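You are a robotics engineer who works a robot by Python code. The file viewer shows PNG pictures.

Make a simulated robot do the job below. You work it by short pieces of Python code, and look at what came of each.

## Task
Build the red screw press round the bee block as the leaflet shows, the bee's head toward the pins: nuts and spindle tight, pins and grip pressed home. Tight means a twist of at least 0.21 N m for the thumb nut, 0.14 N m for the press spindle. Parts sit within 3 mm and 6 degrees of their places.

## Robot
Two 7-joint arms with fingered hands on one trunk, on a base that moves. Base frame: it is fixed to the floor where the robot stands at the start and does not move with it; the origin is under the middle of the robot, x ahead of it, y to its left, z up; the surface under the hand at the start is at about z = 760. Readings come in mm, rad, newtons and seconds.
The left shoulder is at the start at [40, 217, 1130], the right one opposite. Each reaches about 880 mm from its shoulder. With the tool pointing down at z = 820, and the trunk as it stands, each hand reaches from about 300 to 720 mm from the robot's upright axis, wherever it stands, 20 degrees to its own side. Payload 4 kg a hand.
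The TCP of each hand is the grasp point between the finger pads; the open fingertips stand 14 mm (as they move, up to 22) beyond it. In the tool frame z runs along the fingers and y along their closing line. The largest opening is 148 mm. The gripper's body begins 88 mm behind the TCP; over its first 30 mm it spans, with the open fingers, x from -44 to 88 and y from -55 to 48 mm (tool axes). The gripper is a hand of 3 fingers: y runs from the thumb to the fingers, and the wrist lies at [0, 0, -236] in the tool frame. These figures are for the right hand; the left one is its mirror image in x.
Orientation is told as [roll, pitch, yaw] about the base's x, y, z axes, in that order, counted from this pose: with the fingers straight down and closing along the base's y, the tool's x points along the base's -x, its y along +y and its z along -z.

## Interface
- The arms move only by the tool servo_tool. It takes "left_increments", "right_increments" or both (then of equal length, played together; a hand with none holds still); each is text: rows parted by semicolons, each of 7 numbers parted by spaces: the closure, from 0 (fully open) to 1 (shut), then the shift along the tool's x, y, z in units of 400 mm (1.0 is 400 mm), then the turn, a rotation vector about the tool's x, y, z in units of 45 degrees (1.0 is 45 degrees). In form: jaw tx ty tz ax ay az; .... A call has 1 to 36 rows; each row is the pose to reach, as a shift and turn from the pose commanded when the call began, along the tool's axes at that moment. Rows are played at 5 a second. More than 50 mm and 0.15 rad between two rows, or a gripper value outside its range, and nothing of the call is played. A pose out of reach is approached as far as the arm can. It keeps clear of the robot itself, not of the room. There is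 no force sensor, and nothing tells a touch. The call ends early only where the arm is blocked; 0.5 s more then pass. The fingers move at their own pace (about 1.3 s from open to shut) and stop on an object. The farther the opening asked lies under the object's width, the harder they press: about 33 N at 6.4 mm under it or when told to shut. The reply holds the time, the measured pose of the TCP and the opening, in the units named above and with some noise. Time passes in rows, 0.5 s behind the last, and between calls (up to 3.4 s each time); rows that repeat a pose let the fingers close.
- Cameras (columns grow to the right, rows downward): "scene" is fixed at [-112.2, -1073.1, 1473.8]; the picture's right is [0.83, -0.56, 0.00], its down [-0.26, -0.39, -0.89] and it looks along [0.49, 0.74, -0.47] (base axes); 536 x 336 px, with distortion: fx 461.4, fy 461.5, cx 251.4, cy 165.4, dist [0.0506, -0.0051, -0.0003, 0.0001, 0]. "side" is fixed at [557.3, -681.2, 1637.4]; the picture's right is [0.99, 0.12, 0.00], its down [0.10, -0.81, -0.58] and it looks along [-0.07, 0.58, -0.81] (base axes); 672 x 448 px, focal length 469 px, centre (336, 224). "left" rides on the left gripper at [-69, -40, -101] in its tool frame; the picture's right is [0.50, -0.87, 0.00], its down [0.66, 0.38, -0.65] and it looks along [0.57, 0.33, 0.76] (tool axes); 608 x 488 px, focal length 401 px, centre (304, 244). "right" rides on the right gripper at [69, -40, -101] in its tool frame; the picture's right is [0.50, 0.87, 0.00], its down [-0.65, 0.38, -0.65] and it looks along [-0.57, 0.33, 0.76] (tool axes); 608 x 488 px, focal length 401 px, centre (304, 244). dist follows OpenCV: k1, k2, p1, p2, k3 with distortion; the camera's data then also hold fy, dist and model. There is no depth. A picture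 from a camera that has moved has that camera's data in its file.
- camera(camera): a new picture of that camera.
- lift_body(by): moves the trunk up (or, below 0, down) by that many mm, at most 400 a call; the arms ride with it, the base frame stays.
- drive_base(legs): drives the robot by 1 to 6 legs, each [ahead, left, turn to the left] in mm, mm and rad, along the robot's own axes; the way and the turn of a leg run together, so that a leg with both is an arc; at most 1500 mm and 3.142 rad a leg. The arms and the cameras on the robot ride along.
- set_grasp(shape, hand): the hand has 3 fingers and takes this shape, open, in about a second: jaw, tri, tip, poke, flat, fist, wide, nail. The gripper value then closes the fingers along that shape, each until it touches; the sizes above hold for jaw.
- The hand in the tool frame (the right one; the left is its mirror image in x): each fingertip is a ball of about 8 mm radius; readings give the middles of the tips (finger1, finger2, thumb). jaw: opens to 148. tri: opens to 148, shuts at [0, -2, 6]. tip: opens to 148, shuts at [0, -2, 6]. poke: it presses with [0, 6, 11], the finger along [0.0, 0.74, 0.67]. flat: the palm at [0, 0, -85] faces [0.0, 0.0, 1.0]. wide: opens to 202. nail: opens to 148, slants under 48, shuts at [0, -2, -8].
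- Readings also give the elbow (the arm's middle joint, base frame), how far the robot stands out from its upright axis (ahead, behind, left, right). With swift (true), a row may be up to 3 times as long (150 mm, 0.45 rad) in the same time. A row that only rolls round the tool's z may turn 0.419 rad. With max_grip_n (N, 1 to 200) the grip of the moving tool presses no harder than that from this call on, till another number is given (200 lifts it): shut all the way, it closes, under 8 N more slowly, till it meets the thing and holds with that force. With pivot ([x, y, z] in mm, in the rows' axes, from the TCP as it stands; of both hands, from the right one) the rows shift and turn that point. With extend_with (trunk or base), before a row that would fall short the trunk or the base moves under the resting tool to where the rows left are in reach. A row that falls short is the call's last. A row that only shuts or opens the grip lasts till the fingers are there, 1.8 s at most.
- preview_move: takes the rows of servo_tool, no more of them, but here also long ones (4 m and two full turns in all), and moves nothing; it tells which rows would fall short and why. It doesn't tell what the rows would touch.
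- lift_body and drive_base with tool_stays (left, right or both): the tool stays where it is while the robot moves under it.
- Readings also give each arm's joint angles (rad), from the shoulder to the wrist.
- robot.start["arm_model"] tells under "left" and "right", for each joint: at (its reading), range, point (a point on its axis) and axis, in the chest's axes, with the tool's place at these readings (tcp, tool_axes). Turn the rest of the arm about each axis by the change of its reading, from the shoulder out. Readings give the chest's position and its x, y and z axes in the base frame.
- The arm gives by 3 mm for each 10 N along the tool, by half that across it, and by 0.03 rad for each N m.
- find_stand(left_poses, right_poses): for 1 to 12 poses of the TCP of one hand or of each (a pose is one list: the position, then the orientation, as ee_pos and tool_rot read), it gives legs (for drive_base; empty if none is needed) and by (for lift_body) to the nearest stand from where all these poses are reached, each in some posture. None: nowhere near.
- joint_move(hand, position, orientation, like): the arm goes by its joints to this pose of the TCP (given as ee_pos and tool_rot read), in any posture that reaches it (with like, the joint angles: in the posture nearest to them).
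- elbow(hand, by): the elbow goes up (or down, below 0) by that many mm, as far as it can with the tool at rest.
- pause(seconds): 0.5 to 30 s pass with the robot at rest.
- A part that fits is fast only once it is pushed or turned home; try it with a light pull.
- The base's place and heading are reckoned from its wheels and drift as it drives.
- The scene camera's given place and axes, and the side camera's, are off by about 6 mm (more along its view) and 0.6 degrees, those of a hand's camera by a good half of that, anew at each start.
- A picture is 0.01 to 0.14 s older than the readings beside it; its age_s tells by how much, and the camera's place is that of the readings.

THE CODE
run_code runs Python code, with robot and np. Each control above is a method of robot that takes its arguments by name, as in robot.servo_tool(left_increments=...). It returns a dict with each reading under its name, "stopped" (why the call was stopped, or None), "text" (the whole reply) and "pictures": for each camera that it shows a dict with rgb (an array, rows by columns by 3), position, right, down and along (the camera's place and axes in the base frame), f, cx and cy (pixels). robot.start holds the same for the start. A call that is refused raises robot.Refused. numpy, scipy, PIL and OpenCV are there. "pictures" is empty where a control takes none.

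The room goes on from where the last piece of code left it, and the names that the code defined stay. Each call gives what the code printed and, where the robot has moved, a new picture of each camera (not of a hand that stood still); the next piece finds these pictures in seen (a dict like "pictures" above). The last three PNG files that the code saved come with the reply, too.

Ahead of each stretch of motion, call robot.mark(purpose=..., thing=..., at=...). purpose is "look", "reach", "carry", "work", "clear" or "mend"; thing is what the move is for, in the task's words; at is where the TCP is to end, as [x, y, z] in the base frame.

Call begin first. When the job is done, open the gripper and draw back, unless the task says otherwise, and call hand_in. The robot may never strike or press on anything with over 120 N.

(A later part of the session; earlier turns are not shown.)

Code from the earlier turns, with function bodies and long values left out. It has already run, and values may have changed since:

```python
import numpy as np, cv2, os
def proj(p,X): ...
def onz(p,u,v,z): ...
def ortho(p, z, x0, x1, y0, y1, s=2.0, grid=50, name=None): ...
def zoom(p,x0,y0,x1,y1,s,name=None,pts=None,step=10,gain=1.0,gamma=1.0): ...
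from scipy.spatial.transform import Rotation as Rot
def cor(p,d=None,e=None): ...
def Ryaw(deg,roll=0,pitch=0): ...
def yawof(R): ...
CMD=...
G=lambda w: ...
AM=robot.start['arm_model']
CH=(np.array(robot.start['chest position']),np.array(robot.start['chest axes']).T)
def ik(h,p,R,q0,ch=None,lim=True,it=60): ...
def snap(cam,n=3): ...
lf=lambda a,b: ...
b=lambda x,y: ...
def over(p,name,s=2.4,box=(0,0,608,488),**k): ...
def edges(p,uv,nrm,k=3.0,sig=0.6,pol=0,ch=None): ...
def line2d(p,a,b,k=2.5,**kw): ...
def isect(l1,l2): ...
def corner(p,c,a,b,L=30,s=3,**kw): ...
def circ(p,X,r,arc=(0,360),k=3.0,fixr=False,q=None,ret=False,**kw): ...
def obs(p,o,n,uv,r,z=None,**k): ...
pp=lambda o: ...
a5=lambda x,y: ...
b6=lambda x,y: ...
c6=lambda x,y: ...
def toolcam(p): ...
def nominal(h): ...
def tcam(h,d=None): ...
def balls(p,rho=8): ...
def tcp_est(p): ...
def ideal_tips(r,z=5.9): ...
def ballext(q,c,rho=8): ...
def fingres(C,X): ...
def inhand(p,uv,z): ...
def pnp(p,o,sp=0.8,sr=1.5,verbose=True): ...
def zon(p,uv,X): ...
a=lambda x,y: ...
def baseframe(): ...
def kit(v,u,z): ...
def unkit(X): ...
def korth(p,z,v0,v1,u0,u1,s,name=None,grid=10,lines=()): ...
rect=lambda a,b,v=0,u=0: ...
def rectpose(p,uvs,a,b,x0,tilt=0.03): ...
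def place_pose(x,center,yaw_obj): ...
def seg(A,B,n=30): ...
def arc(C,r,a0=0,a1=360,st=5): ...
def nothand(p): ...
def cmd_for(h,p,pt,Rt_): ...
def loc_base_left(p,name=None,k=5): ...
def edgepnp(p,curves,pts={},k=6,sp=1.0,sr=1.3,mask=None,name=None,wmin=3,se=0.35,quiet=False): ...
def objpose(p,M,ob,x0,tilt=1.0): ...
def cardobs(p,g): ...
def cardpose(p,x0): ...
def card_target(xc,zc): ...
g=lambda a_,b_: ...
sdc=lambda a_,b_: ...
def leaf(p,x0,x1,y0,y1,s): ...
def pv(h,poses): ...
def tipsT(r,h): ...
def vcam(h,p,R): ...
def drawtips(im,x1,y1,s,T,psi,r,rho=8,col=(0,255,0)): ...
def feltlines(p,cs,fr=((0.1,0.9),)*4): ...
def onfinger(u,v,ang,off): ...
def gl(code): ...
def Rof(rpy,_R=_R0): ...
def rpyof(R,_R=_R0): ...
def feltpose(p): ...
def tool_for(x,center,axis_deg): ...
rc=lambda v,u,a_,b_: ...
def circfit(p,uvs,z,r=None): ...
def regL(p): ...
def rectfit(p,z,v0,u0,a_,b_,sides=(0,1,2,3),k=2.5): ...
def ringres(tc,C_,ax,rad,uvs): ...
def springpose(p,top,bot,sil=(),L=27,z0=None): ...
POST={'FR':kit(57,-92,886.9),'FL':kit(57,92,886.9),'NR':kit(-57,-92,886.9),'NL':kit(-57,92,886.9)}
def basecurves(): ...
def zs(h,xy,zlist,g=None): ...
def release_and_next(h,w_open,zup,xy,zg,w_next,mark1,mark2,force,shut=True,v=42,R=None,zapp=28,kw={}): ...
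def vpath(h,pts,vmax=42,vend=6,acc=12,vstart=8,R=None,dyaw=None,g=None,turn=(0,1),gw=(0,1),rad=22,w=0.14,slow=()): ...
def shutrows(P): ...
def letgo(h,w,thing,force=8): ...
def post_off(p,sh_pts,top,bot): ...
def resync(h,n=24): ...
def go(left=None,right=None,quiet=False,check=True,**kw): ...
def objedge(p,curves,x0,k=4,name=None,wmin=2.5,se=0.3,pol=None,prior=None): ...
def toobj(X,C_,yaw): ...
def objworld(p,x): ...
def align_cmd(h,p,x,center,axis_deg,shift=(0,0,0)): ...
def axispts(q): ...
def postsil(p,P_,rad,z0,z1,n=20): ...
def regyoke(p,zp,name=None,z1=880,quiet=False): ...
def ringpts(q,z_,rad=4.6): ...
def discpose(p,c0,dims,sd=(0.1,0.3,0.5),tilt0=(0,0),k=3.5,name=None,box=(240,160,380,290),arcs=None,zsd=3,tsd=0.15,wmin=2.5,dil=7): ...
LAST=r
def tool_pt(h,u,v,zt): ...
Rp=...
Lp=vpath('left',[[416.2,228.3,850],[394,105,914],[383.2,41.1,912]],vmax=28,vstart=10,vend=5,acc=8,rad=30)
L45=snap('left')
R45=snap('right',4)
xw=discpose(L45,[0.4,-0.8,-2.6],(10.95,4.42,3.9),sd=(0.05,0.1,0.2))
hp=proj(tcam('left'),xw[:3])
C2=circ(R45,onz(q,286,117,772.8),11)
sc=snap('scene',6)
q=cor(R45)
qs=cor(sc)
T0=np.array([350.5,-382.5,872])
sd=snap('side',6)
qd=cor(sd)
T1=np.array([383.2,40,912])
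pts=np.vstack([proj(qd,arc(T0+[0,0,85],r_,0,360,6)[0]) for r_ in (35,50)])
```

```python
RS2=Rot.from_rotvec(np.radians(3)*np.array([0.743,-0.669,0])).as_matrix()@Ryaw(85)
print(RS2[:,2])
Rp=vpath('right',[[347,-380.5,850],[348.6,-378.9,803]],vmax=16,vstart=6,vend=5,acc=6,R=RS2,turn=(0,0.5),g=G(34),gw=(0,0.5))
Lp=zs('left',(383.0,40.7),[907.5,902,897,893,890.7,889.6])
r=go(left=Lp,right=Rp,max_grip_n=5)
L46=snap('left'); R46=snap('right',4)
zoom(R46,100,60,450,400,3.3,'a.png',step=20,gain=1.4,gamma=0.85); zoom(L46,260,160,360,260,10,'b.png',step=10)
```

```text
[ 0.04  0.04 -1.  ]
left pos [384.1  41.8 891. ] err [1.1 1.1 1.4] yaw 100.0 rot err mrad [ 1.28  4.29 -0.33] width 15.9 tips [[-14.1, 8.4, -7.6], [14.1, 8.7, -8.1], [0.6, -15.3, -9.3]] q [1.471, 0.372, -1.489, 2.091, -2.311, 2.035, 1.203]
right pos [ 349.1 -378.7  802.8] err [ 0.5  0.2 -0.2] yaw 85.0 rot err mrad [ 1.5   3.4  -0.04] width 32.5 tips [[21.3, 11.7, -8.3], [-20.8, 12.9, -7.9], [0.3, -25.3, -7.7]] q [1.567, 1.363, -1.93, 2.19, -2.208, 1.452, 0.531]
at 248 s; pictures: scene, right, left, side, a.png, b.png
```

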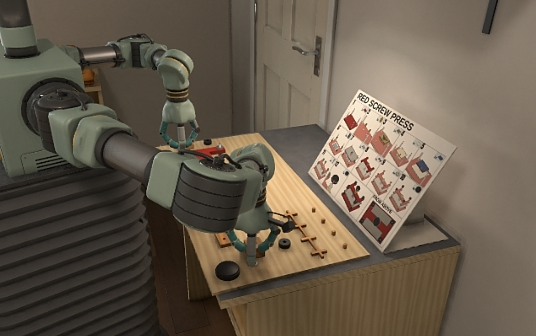

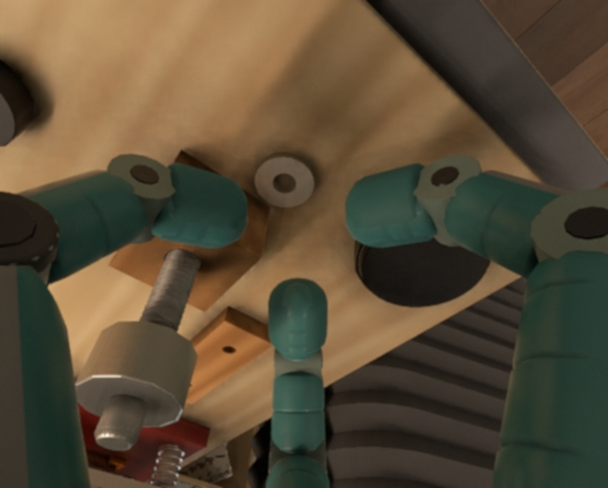

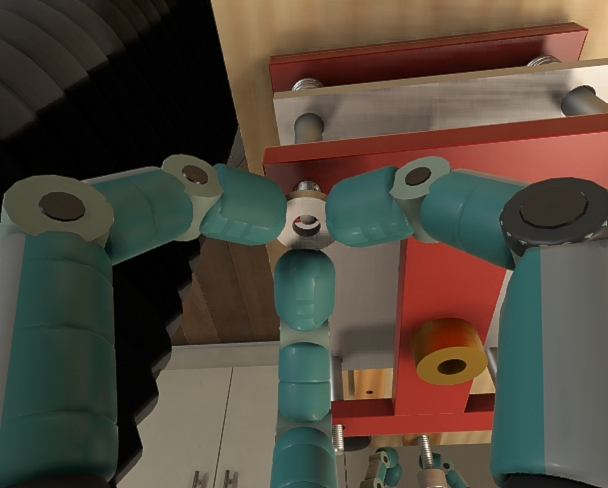

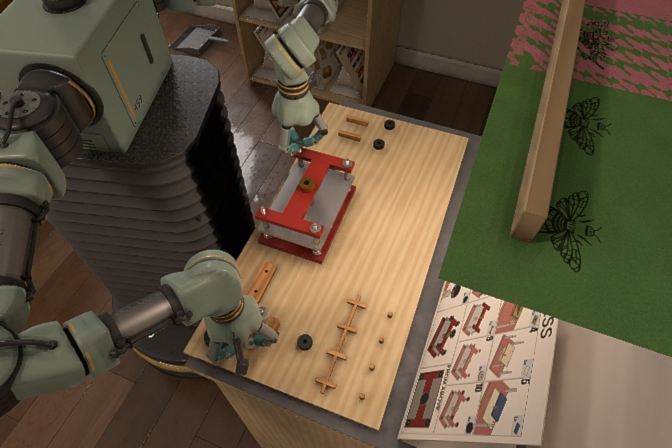

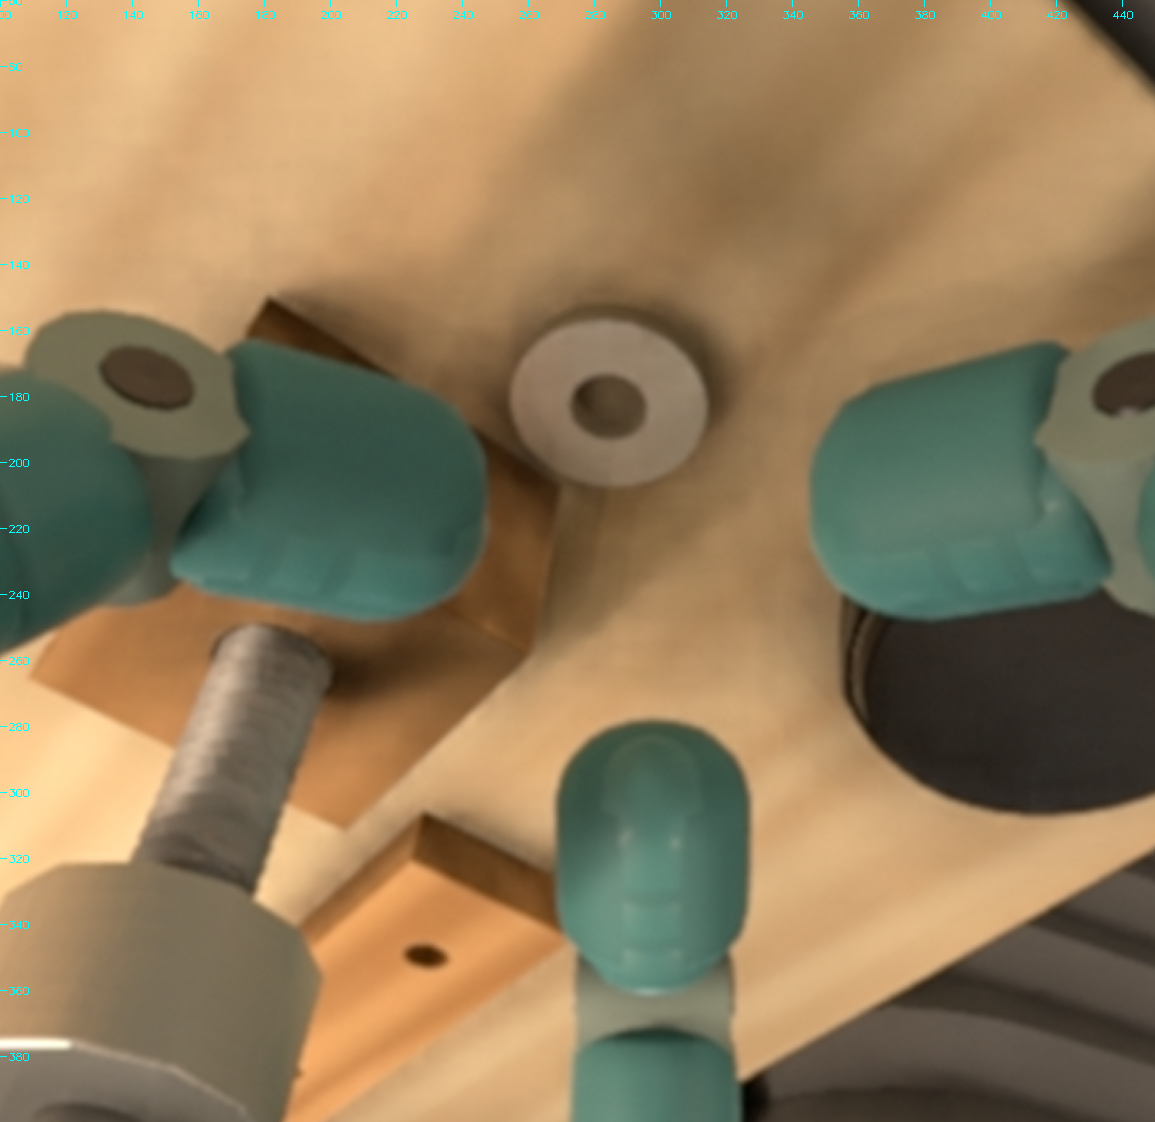

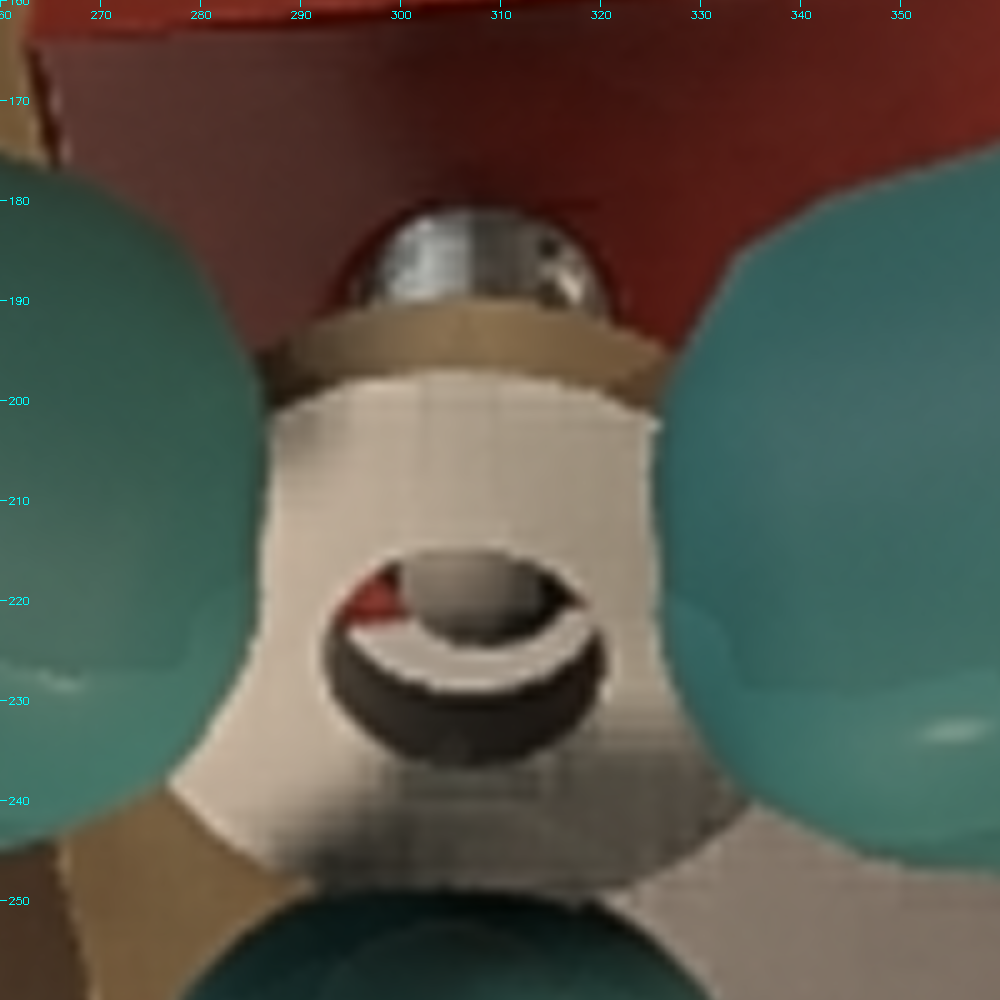

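```python
q=cor(R46); t_,Rt_=tcp_est(R46); print(t_)
C2=circ(R46,onz(q,284,182,772.8),11); print(C2)
print('corner top',onz(q,260.5,258,798.5),onz(q,204,310.5,798.5),onz(q,108.5,264.5,798.5),'bottom',onz(q,269,207,768.9),onz(q,181.5,150,768.9))
T=np.array(LAST['right_fingertips'])@Rt_.T+t_; print(T)
xw=discpose(L46,[0,-0.3,-2.6],(10.95,4.42,3.9),sd=(0.05,0.1,0.2))
zoom(R46,40,230,240,470,5,'a.png',step=20,gain=1.2,gamma=0.85)
```

```text
[ 348.99 -380.8   801.59]
(array([ 354.59, -378.36,  772.8 ]), 10.93, (np.float64(284.41194145099536), np.float64(183.44891856170474)), 0.08)
corner top [ 354.84 -363.29  798.5 ] [ 364.5  -325.85  798.5 ] [ 402.24 -335.05  798.5 ] bottom [ 354.99 -362.85  768.9 ] [ 392.71 -372.3   768.9 ]
[[ 335.25 -401.32  808.66]
 [ 337.66 -359.29  809.98]
 [ 373.91 -383.59  809.99]]
top centre [-0.26 -0.3  -2.16] tilt deg [1.14 0.65] dims [10.95  4.43  3.93] sd [0.57 0.32 0.82 0.47 0.65 0.05 0.03 0.12] [(0, 23, 0.16), (1, 14, 0.14), (2, 45, 0.14), (3, 12, 0.14)]
at 248 s; pictures: a.png
```

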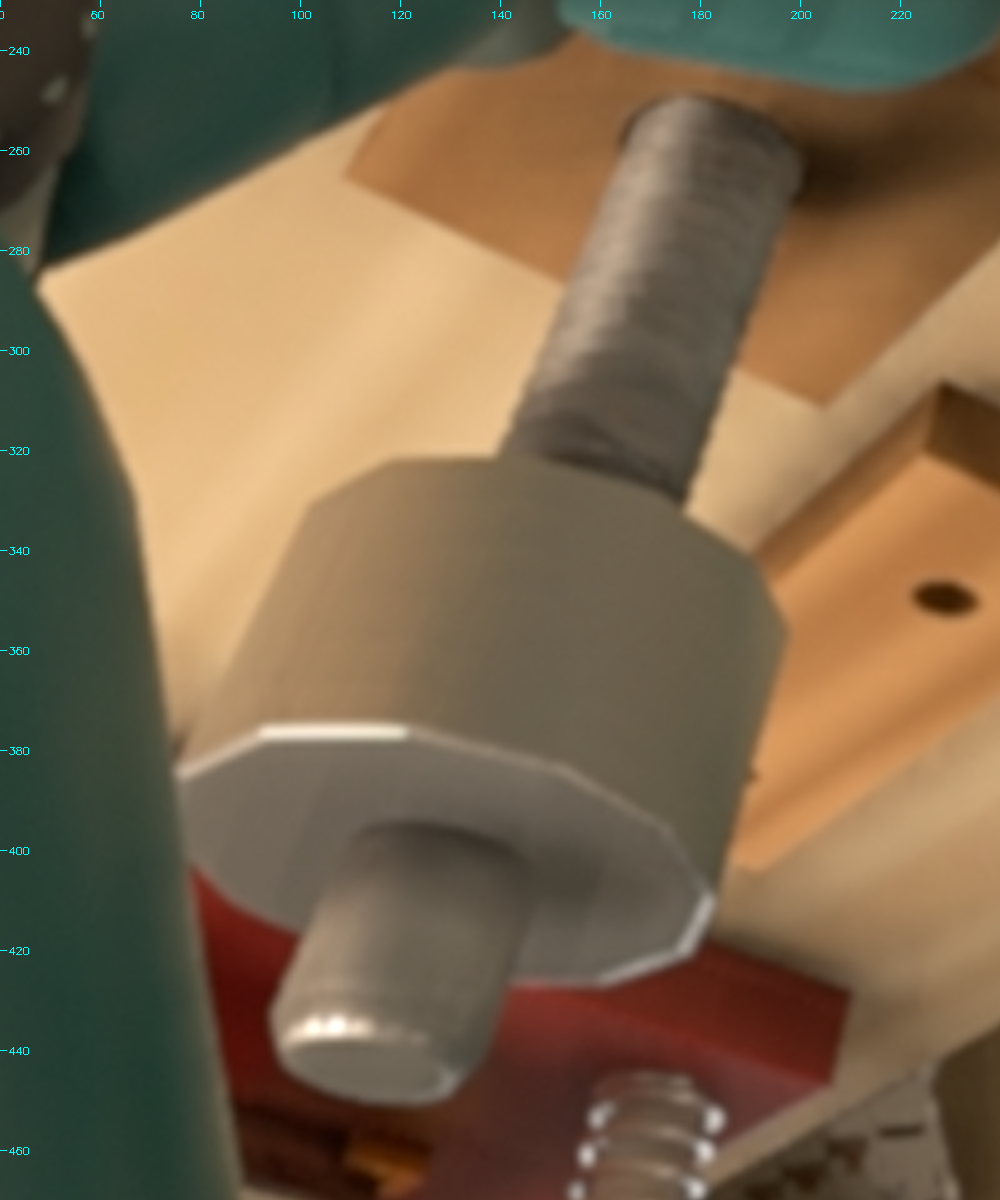

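```python
Rp=zs('right',(349.8,-378.6),[798,792,785,779,774.5,771.5,769.5])
Lp=zs('left',(383.25,40.0),[889,888.2])
r=go(left=Lp,right=Rp,max_grip_n=5)
L47=snap('left'); R47=snap('right',4)
zoom(R47,0,60,450,488,2.7,'a.png',step=20,gain=1.4,gamma=0.85); zoom(L47,260,160,360,260,10,'b.png',step=10)
print(tipsT(r,'right'))
```

```text
left pos [384.2  40.7 889.3] err [0.95 0.7  1.1 ] yaw 100.0 rot err mrad [ 1.28  4.29 -0.33] width 16.0 tips [[-14.1, 8.4, -7.6], [14.1, 8.7, -8.1], [0.6, -15.3, -9.3]] q [1.47, 0.37, -1.491, 2.089, -2.313, 2.033, 1.204]
right pos [ 349.7 -378.5  771.2] err [-0.1  0.1  1.7] yaw 85.1 rot err mrad [1.32 1.41 1.88] width 32.5 tips [[21.3, 11.7, -8.3], [-20.8, 12.9, -7.9], [0.3, -25.3, -7.7]] q [1.48, 1.332, -1.946, 2.15, -2.241, 1.353, 0.581]
(array([24.3, 24.5, 25.3]), array([ 29., 148., -89.]), array([-8.3, -7.9, -7.7]))
at 250 s; pictures: scene, right, side, a.png, b.png
```

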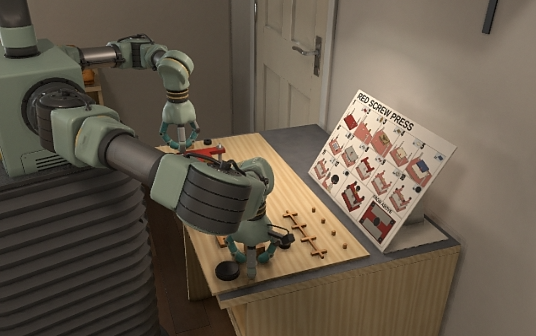

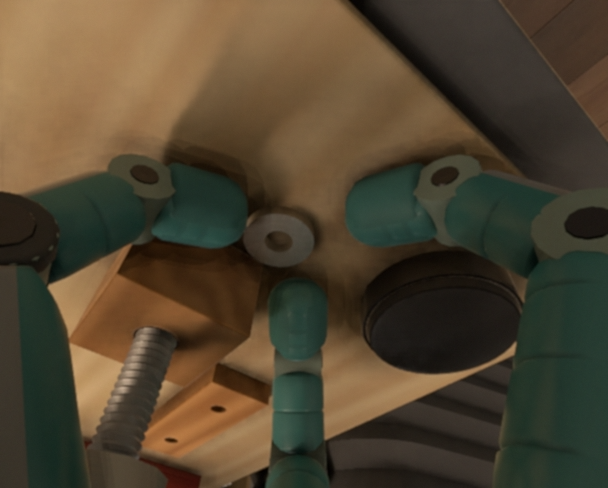

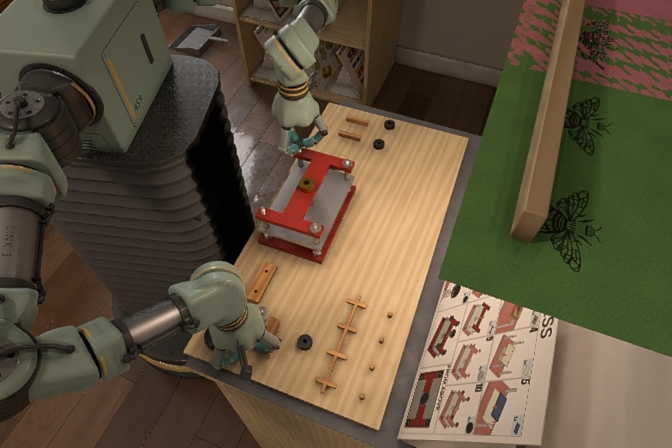

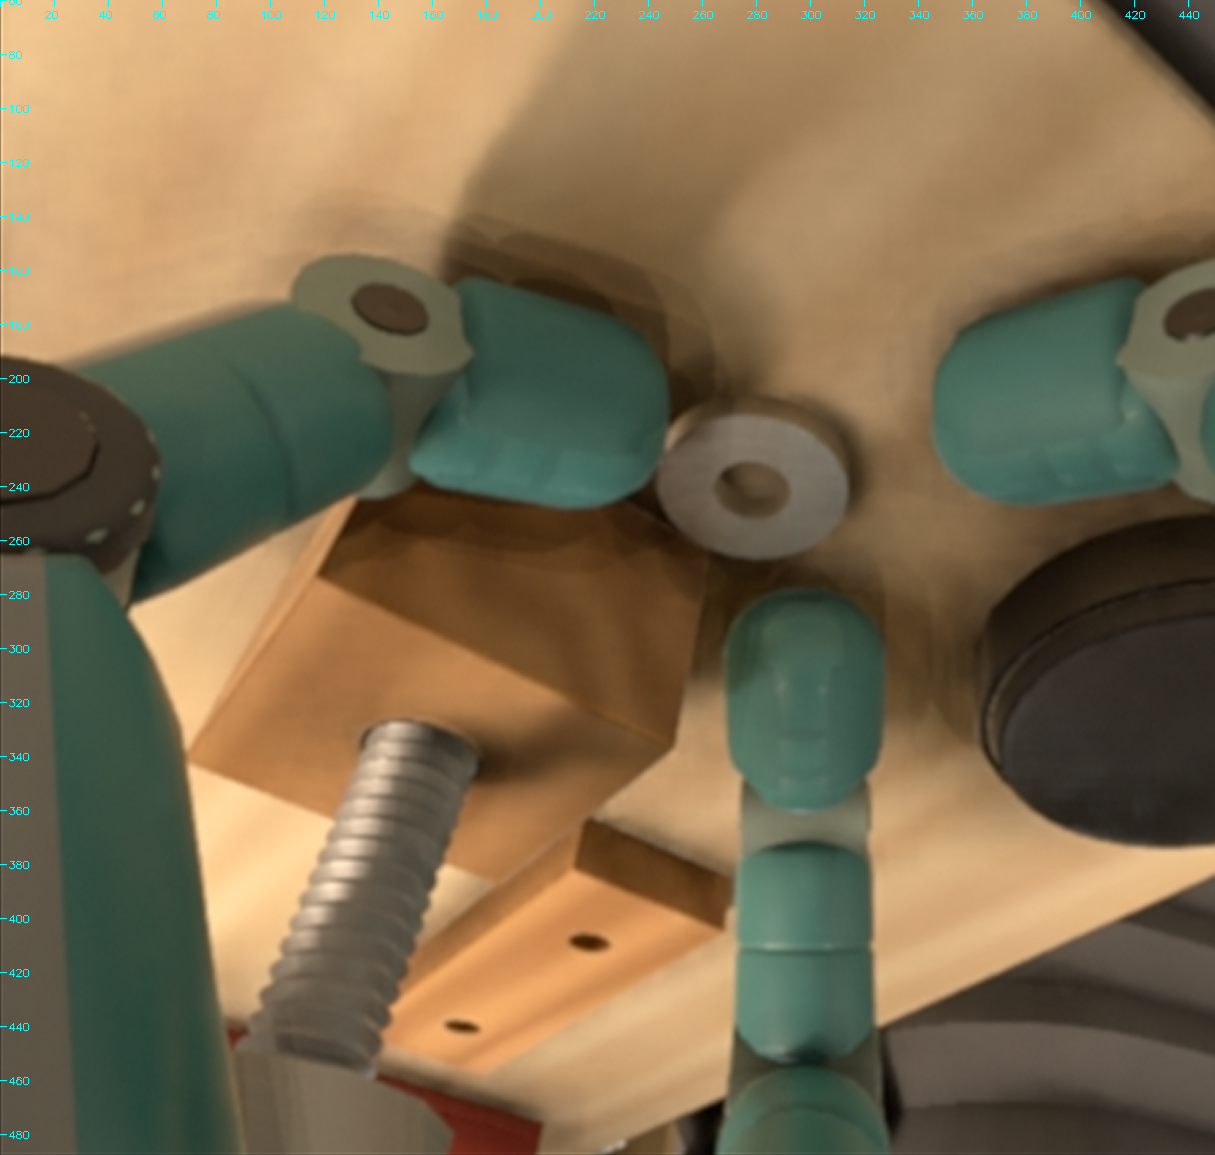

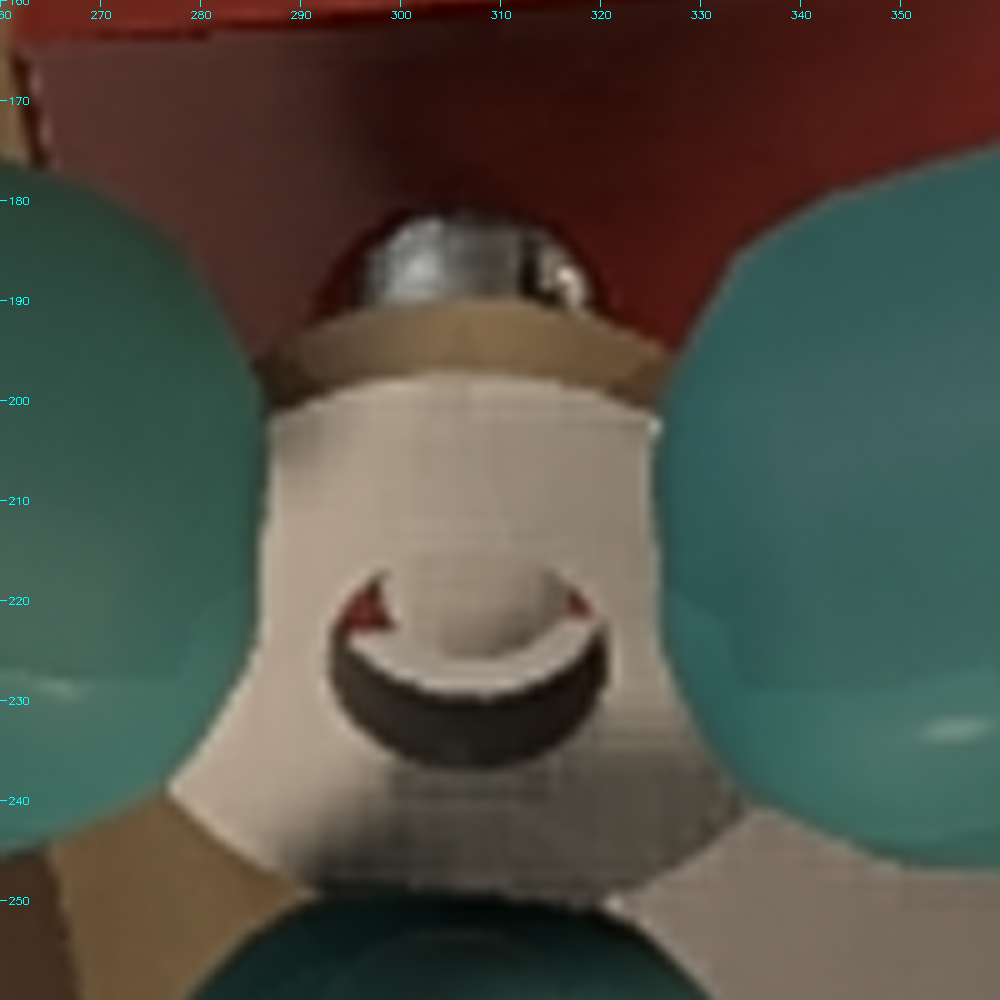

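```python
c=CMD['right']
r=go(left=zs('left',(383.3,40.1),[887.1,886,885]),right=[(c['p'],c['R'],1.0)]*2,max_grip_n=5)
L48=snap('left'); R48=snap('right',4)
zoom(R48,220,160,380,310,6,'a.png',step=20,gain=1.5,gamma=0.85); zoom(L48,260,160,360,260,10,'b.png',step=10)
print(tipsT(r,'right'))
```

```text
left pos [383.7  40.9 885.7] err [0.4 0.8 0.7] yaw 100.0 rot err mrad [ 1.28  4.29 -0.33] width 16.0 tips [[-14.1, 8.4, -7.6], [14.1, 8.7, -8.1], [0.6, -15.3, -9.3]] q [1.463, 0.37, -1.496, 2.089, -2.318, 2.03, 1.206]
right pos [ 349.9 -378.9  771. ] err [ 0.1 -0.3  1.5] yaw 85.0 rot err mrad [ 1.5   3.4  -0.04] width 17.0 tips [[9.9, 5.5, -7.9], [-15.1, 8.5, -8.4], [-0.2, -18.5, -8.5]] q [1.478, 1.332, -1.946, 2.149, -2.241, 1.353, 0.581]
(array([11.3, 17.3, 18.5]), array([ 29., 151., -91.]), array([-7.9, -8.4, -8.5]))
at 252 s; pictures: scene, right, left, side, a.png, b.png
```

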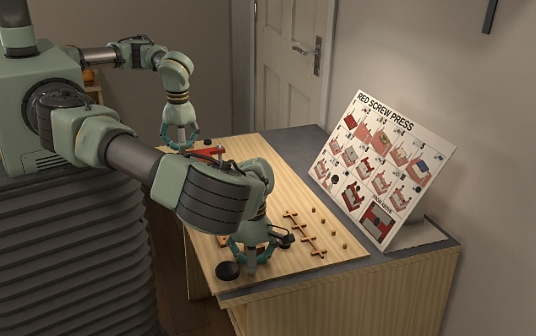

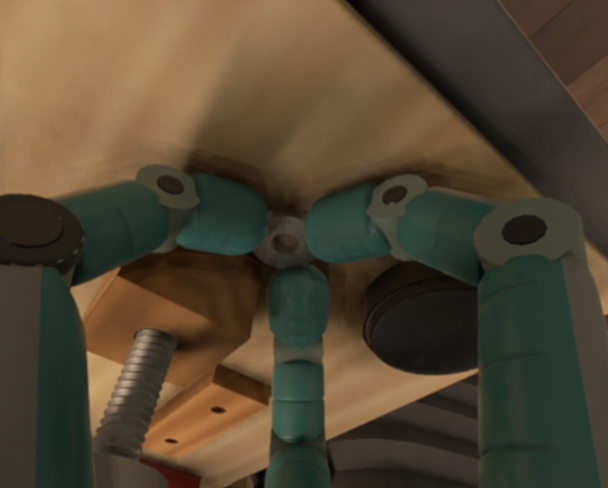

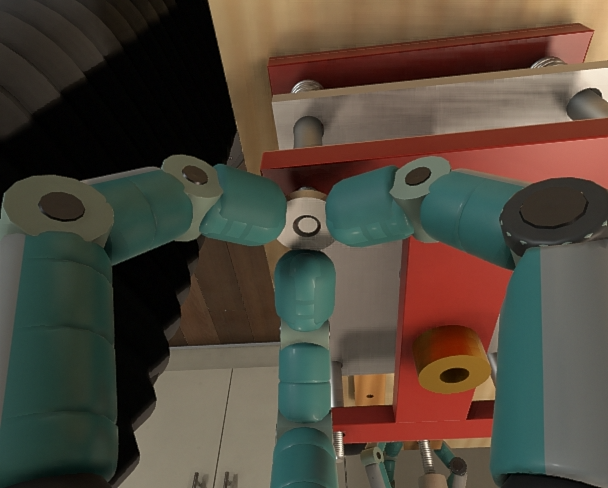

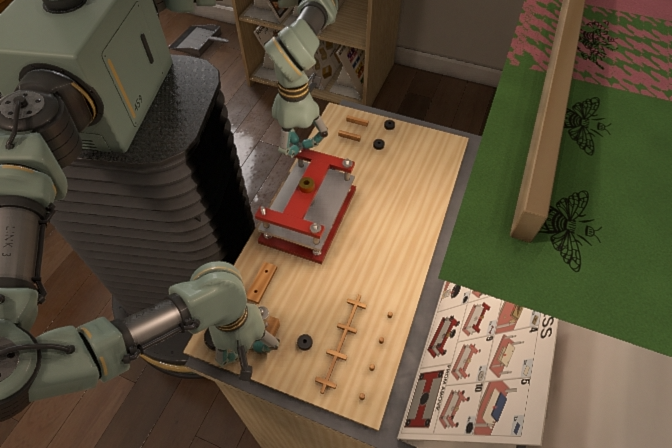

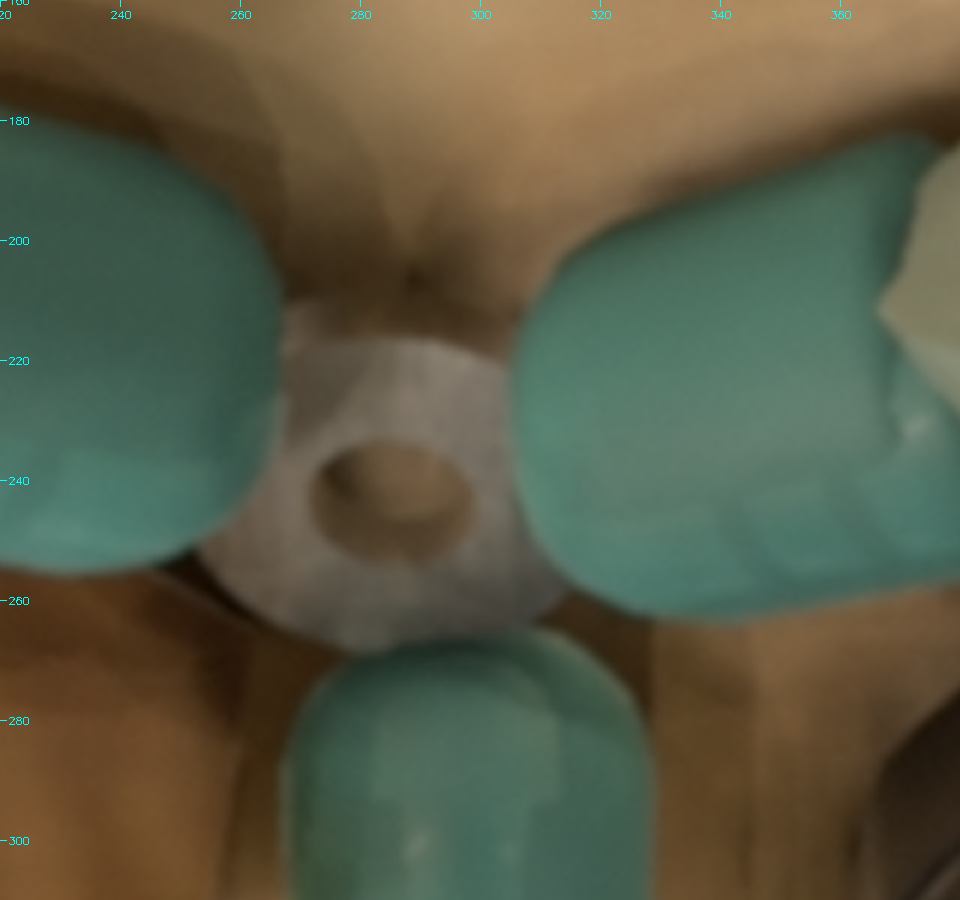

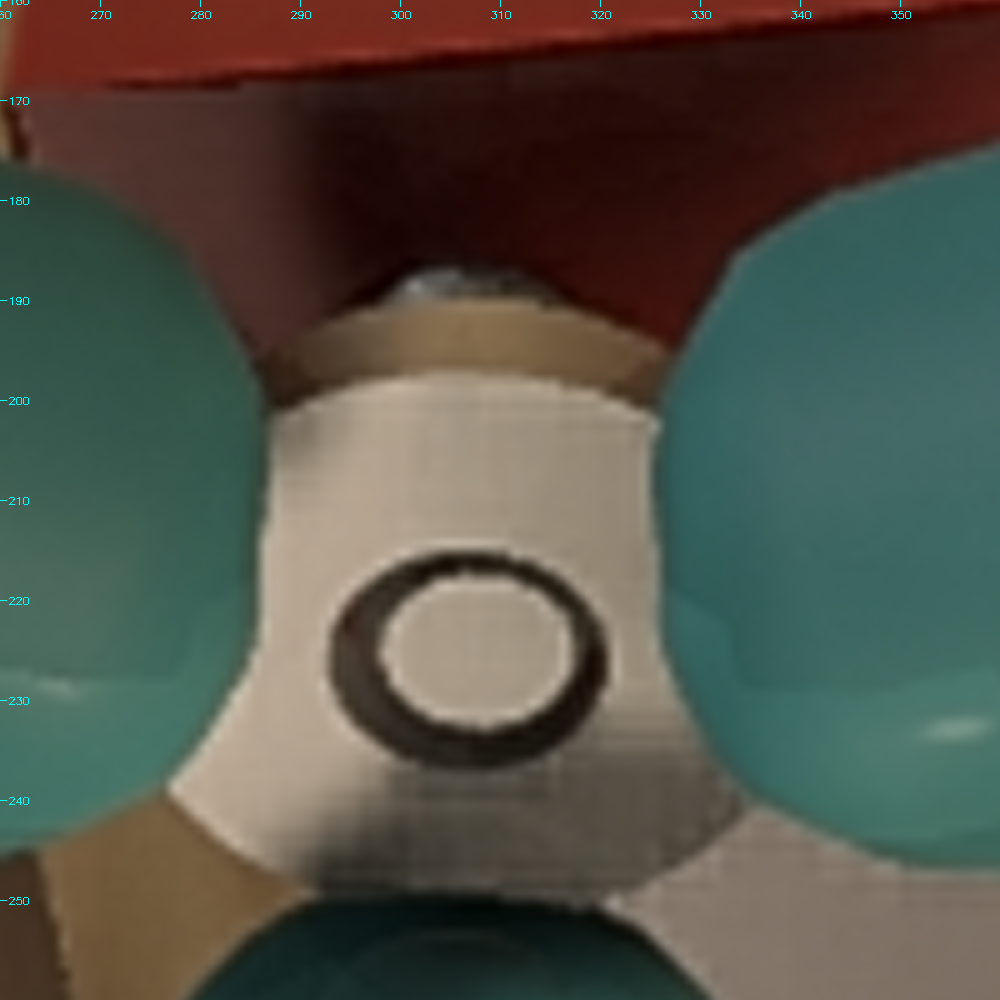

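```python
robot.mark(purpose='carry',thing='washer',at=[383.3,40.1,873.4])
c=CMD['right']
Rp=[(np.array([349.8,-378.6,z])+np.array([-0.67,-0.74,0])*(z-769.5)*0.05,c['R'],1.0) for z in (774,781,789,797,805)]
Lp=zs('left',(383.35,40.05),[883,880,877,874.6,873.4])
r=go(left=Lp,right=Rp,max_grip_n=5)
r=letgo('left',32,'washer',force=5)
L49=snap('left'); R49=snap('right',4)
zoom(L49,240,160,380,290,7,'b.png',step=10)
xs=discpose(R49,tool_pt('right',285.5,243,-3),(10.95,4.35,3.85),sd=(0.05,0.1,0.1),k=4,wmin=1.2,name='a.png',box=(225,175,355,295))
print(tipsT(r,'right'))
```

```text
left pos [384.4  40.6 873.9] err [1.05 0.55 0.5 ] yaw 100.0 rot err mrad [ 1.28  4.29 -0.33] width 16.0 tips [[-14.1, 8.4, -7.6], [14.1, 8.7, -8.1], [0.6, -15.3, -9.3]] q [1.443, 0.37, -1.51, 2.082, -2.337, 2.012, 1.21]
right pos [ 348.2 -379.2  804.4] err [-0.41  0.71 -0.6 ] yaw 85.1 rot err mrad [1.32 1.41 1.88] width 15.3 tips [[8.9, 6.1, -8.2], [-15.0, 9.9, -8.4], [-0.1, -17.6, -8.4]] q [1.55, 1.37, -1.906, 2.192, -2.21, 1.461, 0.52]
top centre [-3.57 -2.44 -1.97] tilt deg [-2.02  2.04] dims [10.94  4.42  3.82] sd [0.57 0.27 0.74 0.45 0.55 0.05 0.04 0.08] [(0, 24, 0.24), (1, 13, 0.13), (2, 41, 0.27), (3, 12, 0.16)]
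(array([10.8, 18.2, 17.6]), array([ 34., 149., -90.]), array([-8.2, -6.7, -8.4]))
at 254 s; pictures: scene, right, left, side, b.png, a.png
```

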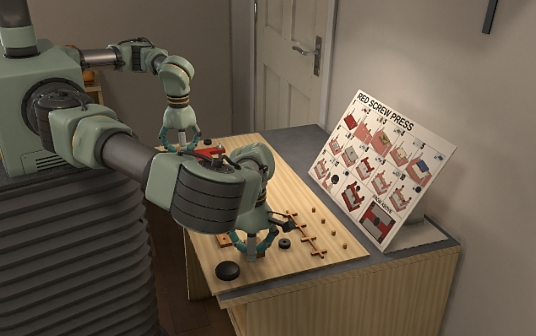

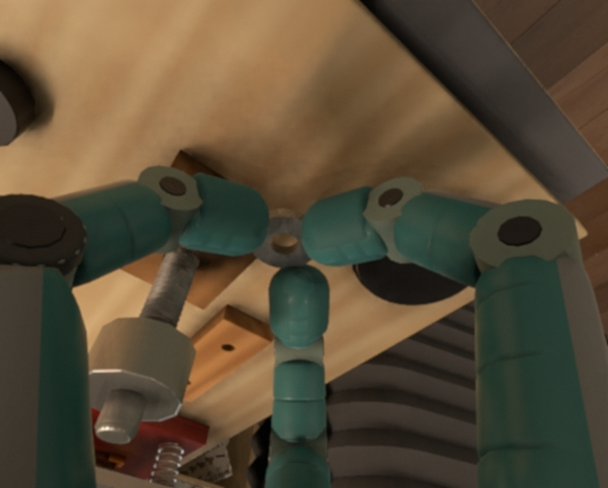

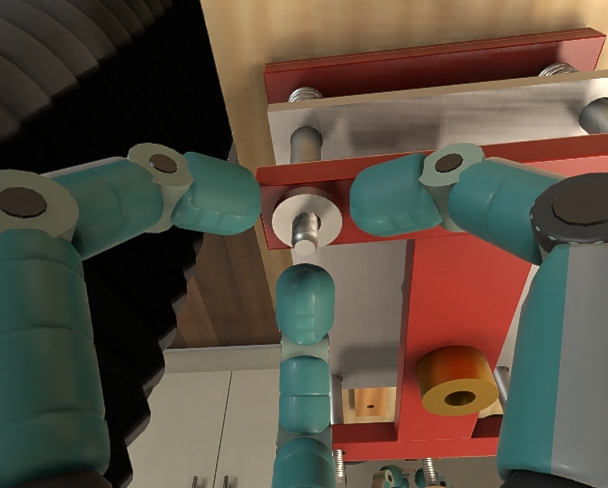

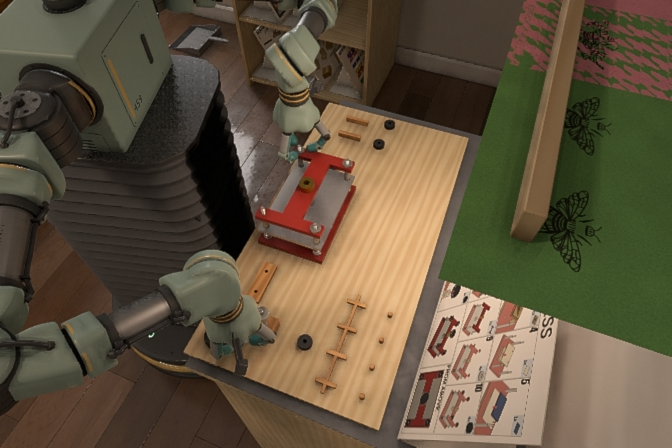

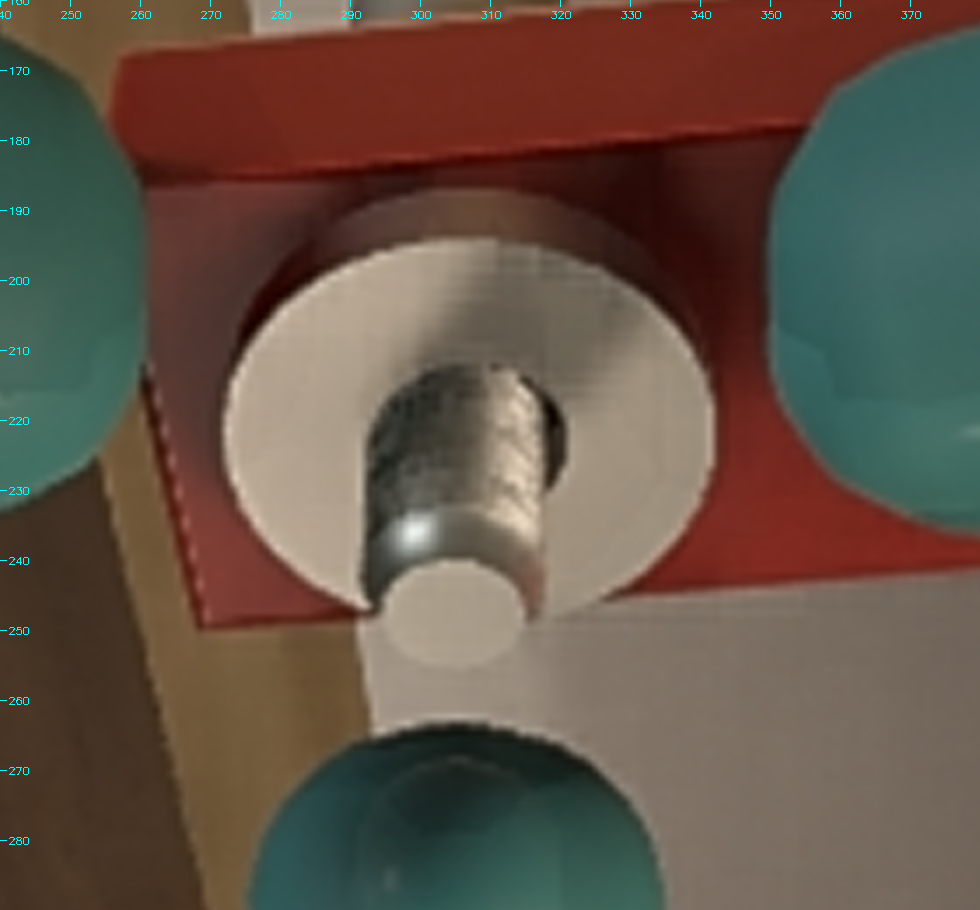

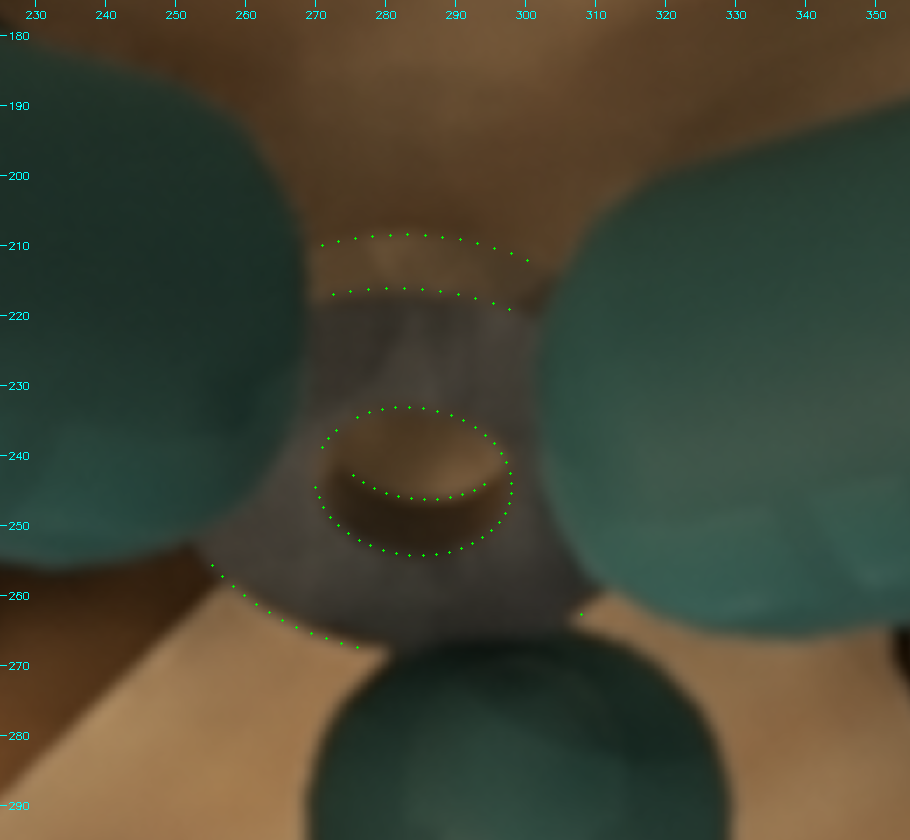

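```python
print({k:v for k,v in LAST.items() if 'chest' in k or 'joint' in k})
print(CH)
for h in AM: print(h,np.round(AM[h]['range'],2).tolist())
def qat(h,p,psi,q0=None):
    q=np.array(LAST[h+'_joints'] if q0 is None else q0,float); c=CMD[h]; y0=yawof(c['R'])
    for s in np.linspace(0,1,12)[1:]: q,e=ik(h,c['p']+(np.array(p)-c['p'])*s,Ryaw(y0+(psi-y0)*s),q,lim=False)
    return q
for h,nm,p in [('left','NL',[384,40,890]),('left','FL',[495,12,890]),('left','N3',[559.5,178.8,783]),('left','N4',[583,254,783]),('left','N2',[447.6,92,783]),('right','FR',[451,-166,890]),('right','NR',[340,-139,890]),('right','N1',[457,-363,783]),('right','N2',[447.6,92,783]),('right','BC',[417.5,-63.4,930])]:
    a=qat(h,p,100); b=qat(h,p,110); s=(b[6]-a[6])/10; rg=AM[h]['range'][6]
    print(h,nm,np.round(a,2),'psi range',np.round(sorted([100+(x-a[6])/s for x in rg])))
```

```text
{'left_joint angles': [1.443, 0.37, -1.51, 2.082, -2.337, 2.012, 1.21], 'right_joint angles': [1.552, 1.37, -1.906, 2.194, -2.21, 1.464, 0.52], "left joints allow a turn about the tool's z of": [4.538, -2.269], 'chest position': [3.9, -1.7, 1137.4], 'chest axes': [[1.0, 0.0, -0.0038], [0.0, 1.0, 0.0016], [0.0038, -0.0016, 1.0]]}
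(array([   5.7,   -1.8, 1127.8]), array([[ 1.,  0.,  0.],
       [ 0.,  1., -0.],
       [-0.,  0.,  1.]]))
left [[-1.15, 2.97], [-0.4, 2.57], [-2.57, 2.57], [0.03, 2.51], [-2.86, 2.86], [-2.86, 2.86], [-3.0, 3.0]]
right [[-1.15, 2.97], [-0.4, 2.57], [-2.57, 2.57], [0.03, 2.51], [-2.86, 2.86], [-2.86, 2.86], [-3.0, 3.0]]
Traceback (most recent call last):
  File "code185", line 10, in <module>
    a=qat(h,p,100); b=qat(h,p,110); s=(b[6]-a[6])/10; rg=AM[h]['range'][6]
  File "code185", line 6, in qat
    q=np.array(LAST[h+'_joints'] if q0 is None else q0,float); c=CMD[h]; y0=yawof(c['R'])
               ~~~~^^^^^^^^^^^^^
KeyError: 'left_joints'
at 254 s; pictures: none, as the robot has not moved
```

```python
print(LAST['text'])
def chest(r=None):
    r=r or LAST; return (np.array(r['chest position'],float),np.array(r['chest axes'],float).T)
def qat(h,p,psi,q0=None):
    q=np.array(LAST[h+'_joint angles'] if q0 is None else q0,float); c=CMD[h]; y0=yawof(c['R'])
    for s in np.linspace(0,1,12)[1:]: q,e=ik(h,c['p']+(np.array(p)-c['p'])*s,Ryaw(y0+(psi-y0)*s),q,ch=chest(),lim=False)
    return q
for h,nm,p in [('left','NL',[384,40,890]),('left','FL',[495,12,890]),('left','N3',[559.5,178.8,783]),('left','N4',[583,254,783]),('left','N2',[447.6,92,783]),('right','FR',[451,-166,890]),('right','NR',[340,-139,890]),('right','N1',[457,-363,783]),('right','N2',[447.6,92,783]),('right','BC',[417.5,-63.4,930])]:
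    a=qat(h,p,100); rg=AM[h]['range'][6]
    print(h,nm,np.round(a,2),'psi range (q7 alone)',np.round(sorted([100-np.degrees(x-a[6]) for x in rg])), np.round(qat(h,p,110)[6]-a[6],3))
```

```text
clock: 254.2
left_ee_pos: [384.6, 40.2, 873.8]
left_tool_rot: [0.004, -0.004, 1.741]
left_grip_width: 30.5
left_shape: nail
left_fingertips: [[-20.7, 12.0, -7.7], [20.3, 11.8, -7.5], [-0.2, -23.6, -7.6]]
left_joint angles: [1.443, 0.37, -1.51, 2.082, -2.337, 2.012, 1.21]
left_elbow: [387.3, 320.6, 1093.6]
right_ee_pos: [348.3, -379.5, 804.9]
right_tool_rot: [-0.03, -0.043, 1.484]
right_grip_width: 15.3
right_shape: nail
right_fingertips: [[8.9, 6.1, -8.2], [-15.6, 9.3, -6.7], [-0.1, -17.6, -8.4]]
right_joint angles: [1.552, 1.37, -1.906, 2.194, -2.21, 1.464, 0.52]
right_elbow: [140.8, -568.9, 1125.5]
left joints allow a turn about the tool's z of: [4.538, -2.269]
trunk travel left (down, up): [-305.0, 201.0]
robot x, y, heading: [-1.6, -2.5, 0.006]
stands out: [466.0, 276.0, 376.0, 641.0]
chest position: [3.9, -1.7, 1137.4]
chest axes: [[1.0, 0.0, -0.0038], [0.0, 1.0, 0.0016], [0.0038, -0.0016, 1.0]]
left NL [ 1.47  0.37 -1.49  2.07 -2.31  2.03  1.2 ] psi range (q7 alone) [ -3. 341.] 0.152
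left FL [ 1.52  0.24 -1.53  1.58 -2.26  1.95  0.88] psi range (q7 alone) [-22. 322.] 0.157
left N3 [ 1.35  0.52 -1.58  1.39 -2.25  1.7   0.54] psi range (q7 alone) [-41. 303.] 0.16
left N4 [ 1.36  0.6  -1.59  1.26 -2.2   1.66  0.34] psi range (q7 alone) [-53. 291.] 0.163
left N2 [ 1.3   0.48 -1.6   1.84 -2.4   1.8   0.99] psi range (q7 alone) [-15. 329.] 0.152
right FR [ 1.68  0.67 -1.77  1.96 -2.06  1.7   0.58] psi range (q7 alone) [-39. 305.] -0.167
right NR [ 1.65  0.66 -1.72  2.36 -2.14  1.75  0.99] psi range (q7 alone) [-16. 328.] -0.164
right N1 [ 1.53  1.04 -1.91  1.77 -2.08  1.43  0.17] psi range (q7 alone) [-62. 282.] -0.169
right N2 [ 1.43 -0.03 -1.77  1.44 -2.18  1.63  0.84] psi range (q7 alone) [-24. 320.] -0.163
right BC [ 1.72  0.42 -1.67  1.98 -2.01  1.79  0.82] psi range (q7 alone) [-25. 319.] -0.167
at 254 s; pictures: none, as the robot has not moved
```

```python
off=RS2@np.array([-3.2,-2.6,-2.4]); tgt=POST['NR'][:2]-off[:2]-[0,-1.8]; print(off,tgt)
robot.mark(purpose='carry',thing='washer',at=[*np.round(tgt,1),873])
Rp=vpath('right',[[345,-382.5,895],[*(tgt+[2,-70]),915],[*tgt,912]],vmax=34,vstart=10,vend=5,acc=9,rad=24)
Lp=vpath('left',[[383.35,40.05,915],[470,125,905],[559.5,180,862],[559.5,180,835]],vmax=34,vstart=8,vend=6,acc=10,dyaw=97,turn=(0.1,0.97),g=0.0,gw=(0.25,0.85),rad=24)
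print(len(Lp),len(Rp))
r=go(left=Lp,right=Rp,max_grip_n=5)
r=robot.set_grasp(shape='tri',hand='left'); LAST=r; CMD['left']['g']=0.0
L50=snap('left'); R50=snap('right',4)
zoom(L50,0,0,608,488,2,'a.png',step=40); zoom(R50,230,140,350,280,8,'b.png',step=10,gain=1.2)
xs=discpose(R50,tool_pt('right',284.5,243.5,-2.5),(10.95,4.35,3.85),sd=(0.05,0.1,0.1),k=4,wmin=1.2)
```

```text
[2.78 2.86 2.61] [ 337.4  -140.18]
15 12
left pos [558.5 179.7 835.4] err [-1.  -0.3  0.4] yaw -163.4 rot err mrad [ 2.96  4.03 -6.12] width 147.6 tips [[-71.3, 41.2, 6.2], [70.4, 40.7, 6.2], [0.2, -81.4, 6.4]] q [1.293, 0.534, -1.288, 1.473, -2.529, 2.077, 2.049]
right pos [ 340.  -139.9  911.8] err [ 2.6   0.28 -0.2 ] yaw 85.0 rot err mrad [ 1.33  1.41 -0.12] width 15.4 tips [[10.2, 5.5, -7.8], [-14.3, 8.3, -7.7], [-0.1, -17.6, -8.4]] q [1.733, 0.695, -1.695, 2.421, -2.072, 1.719, 1.283]
top centre [-1.8 -2.1 -2.1] tilt deg [ 0.49 -1.98] dims [10.94  4.47  3.82] sd [0.52 0.26 0.69 0.47 0.57 0.05 0.03 0.08] [(0, 22, 0.35), (1, 15, 0.54), (2, 41, 0.39), (3, 12, 0.16)]
at 259 s; pictures: scene, right, left, side, a.png, b.png
```

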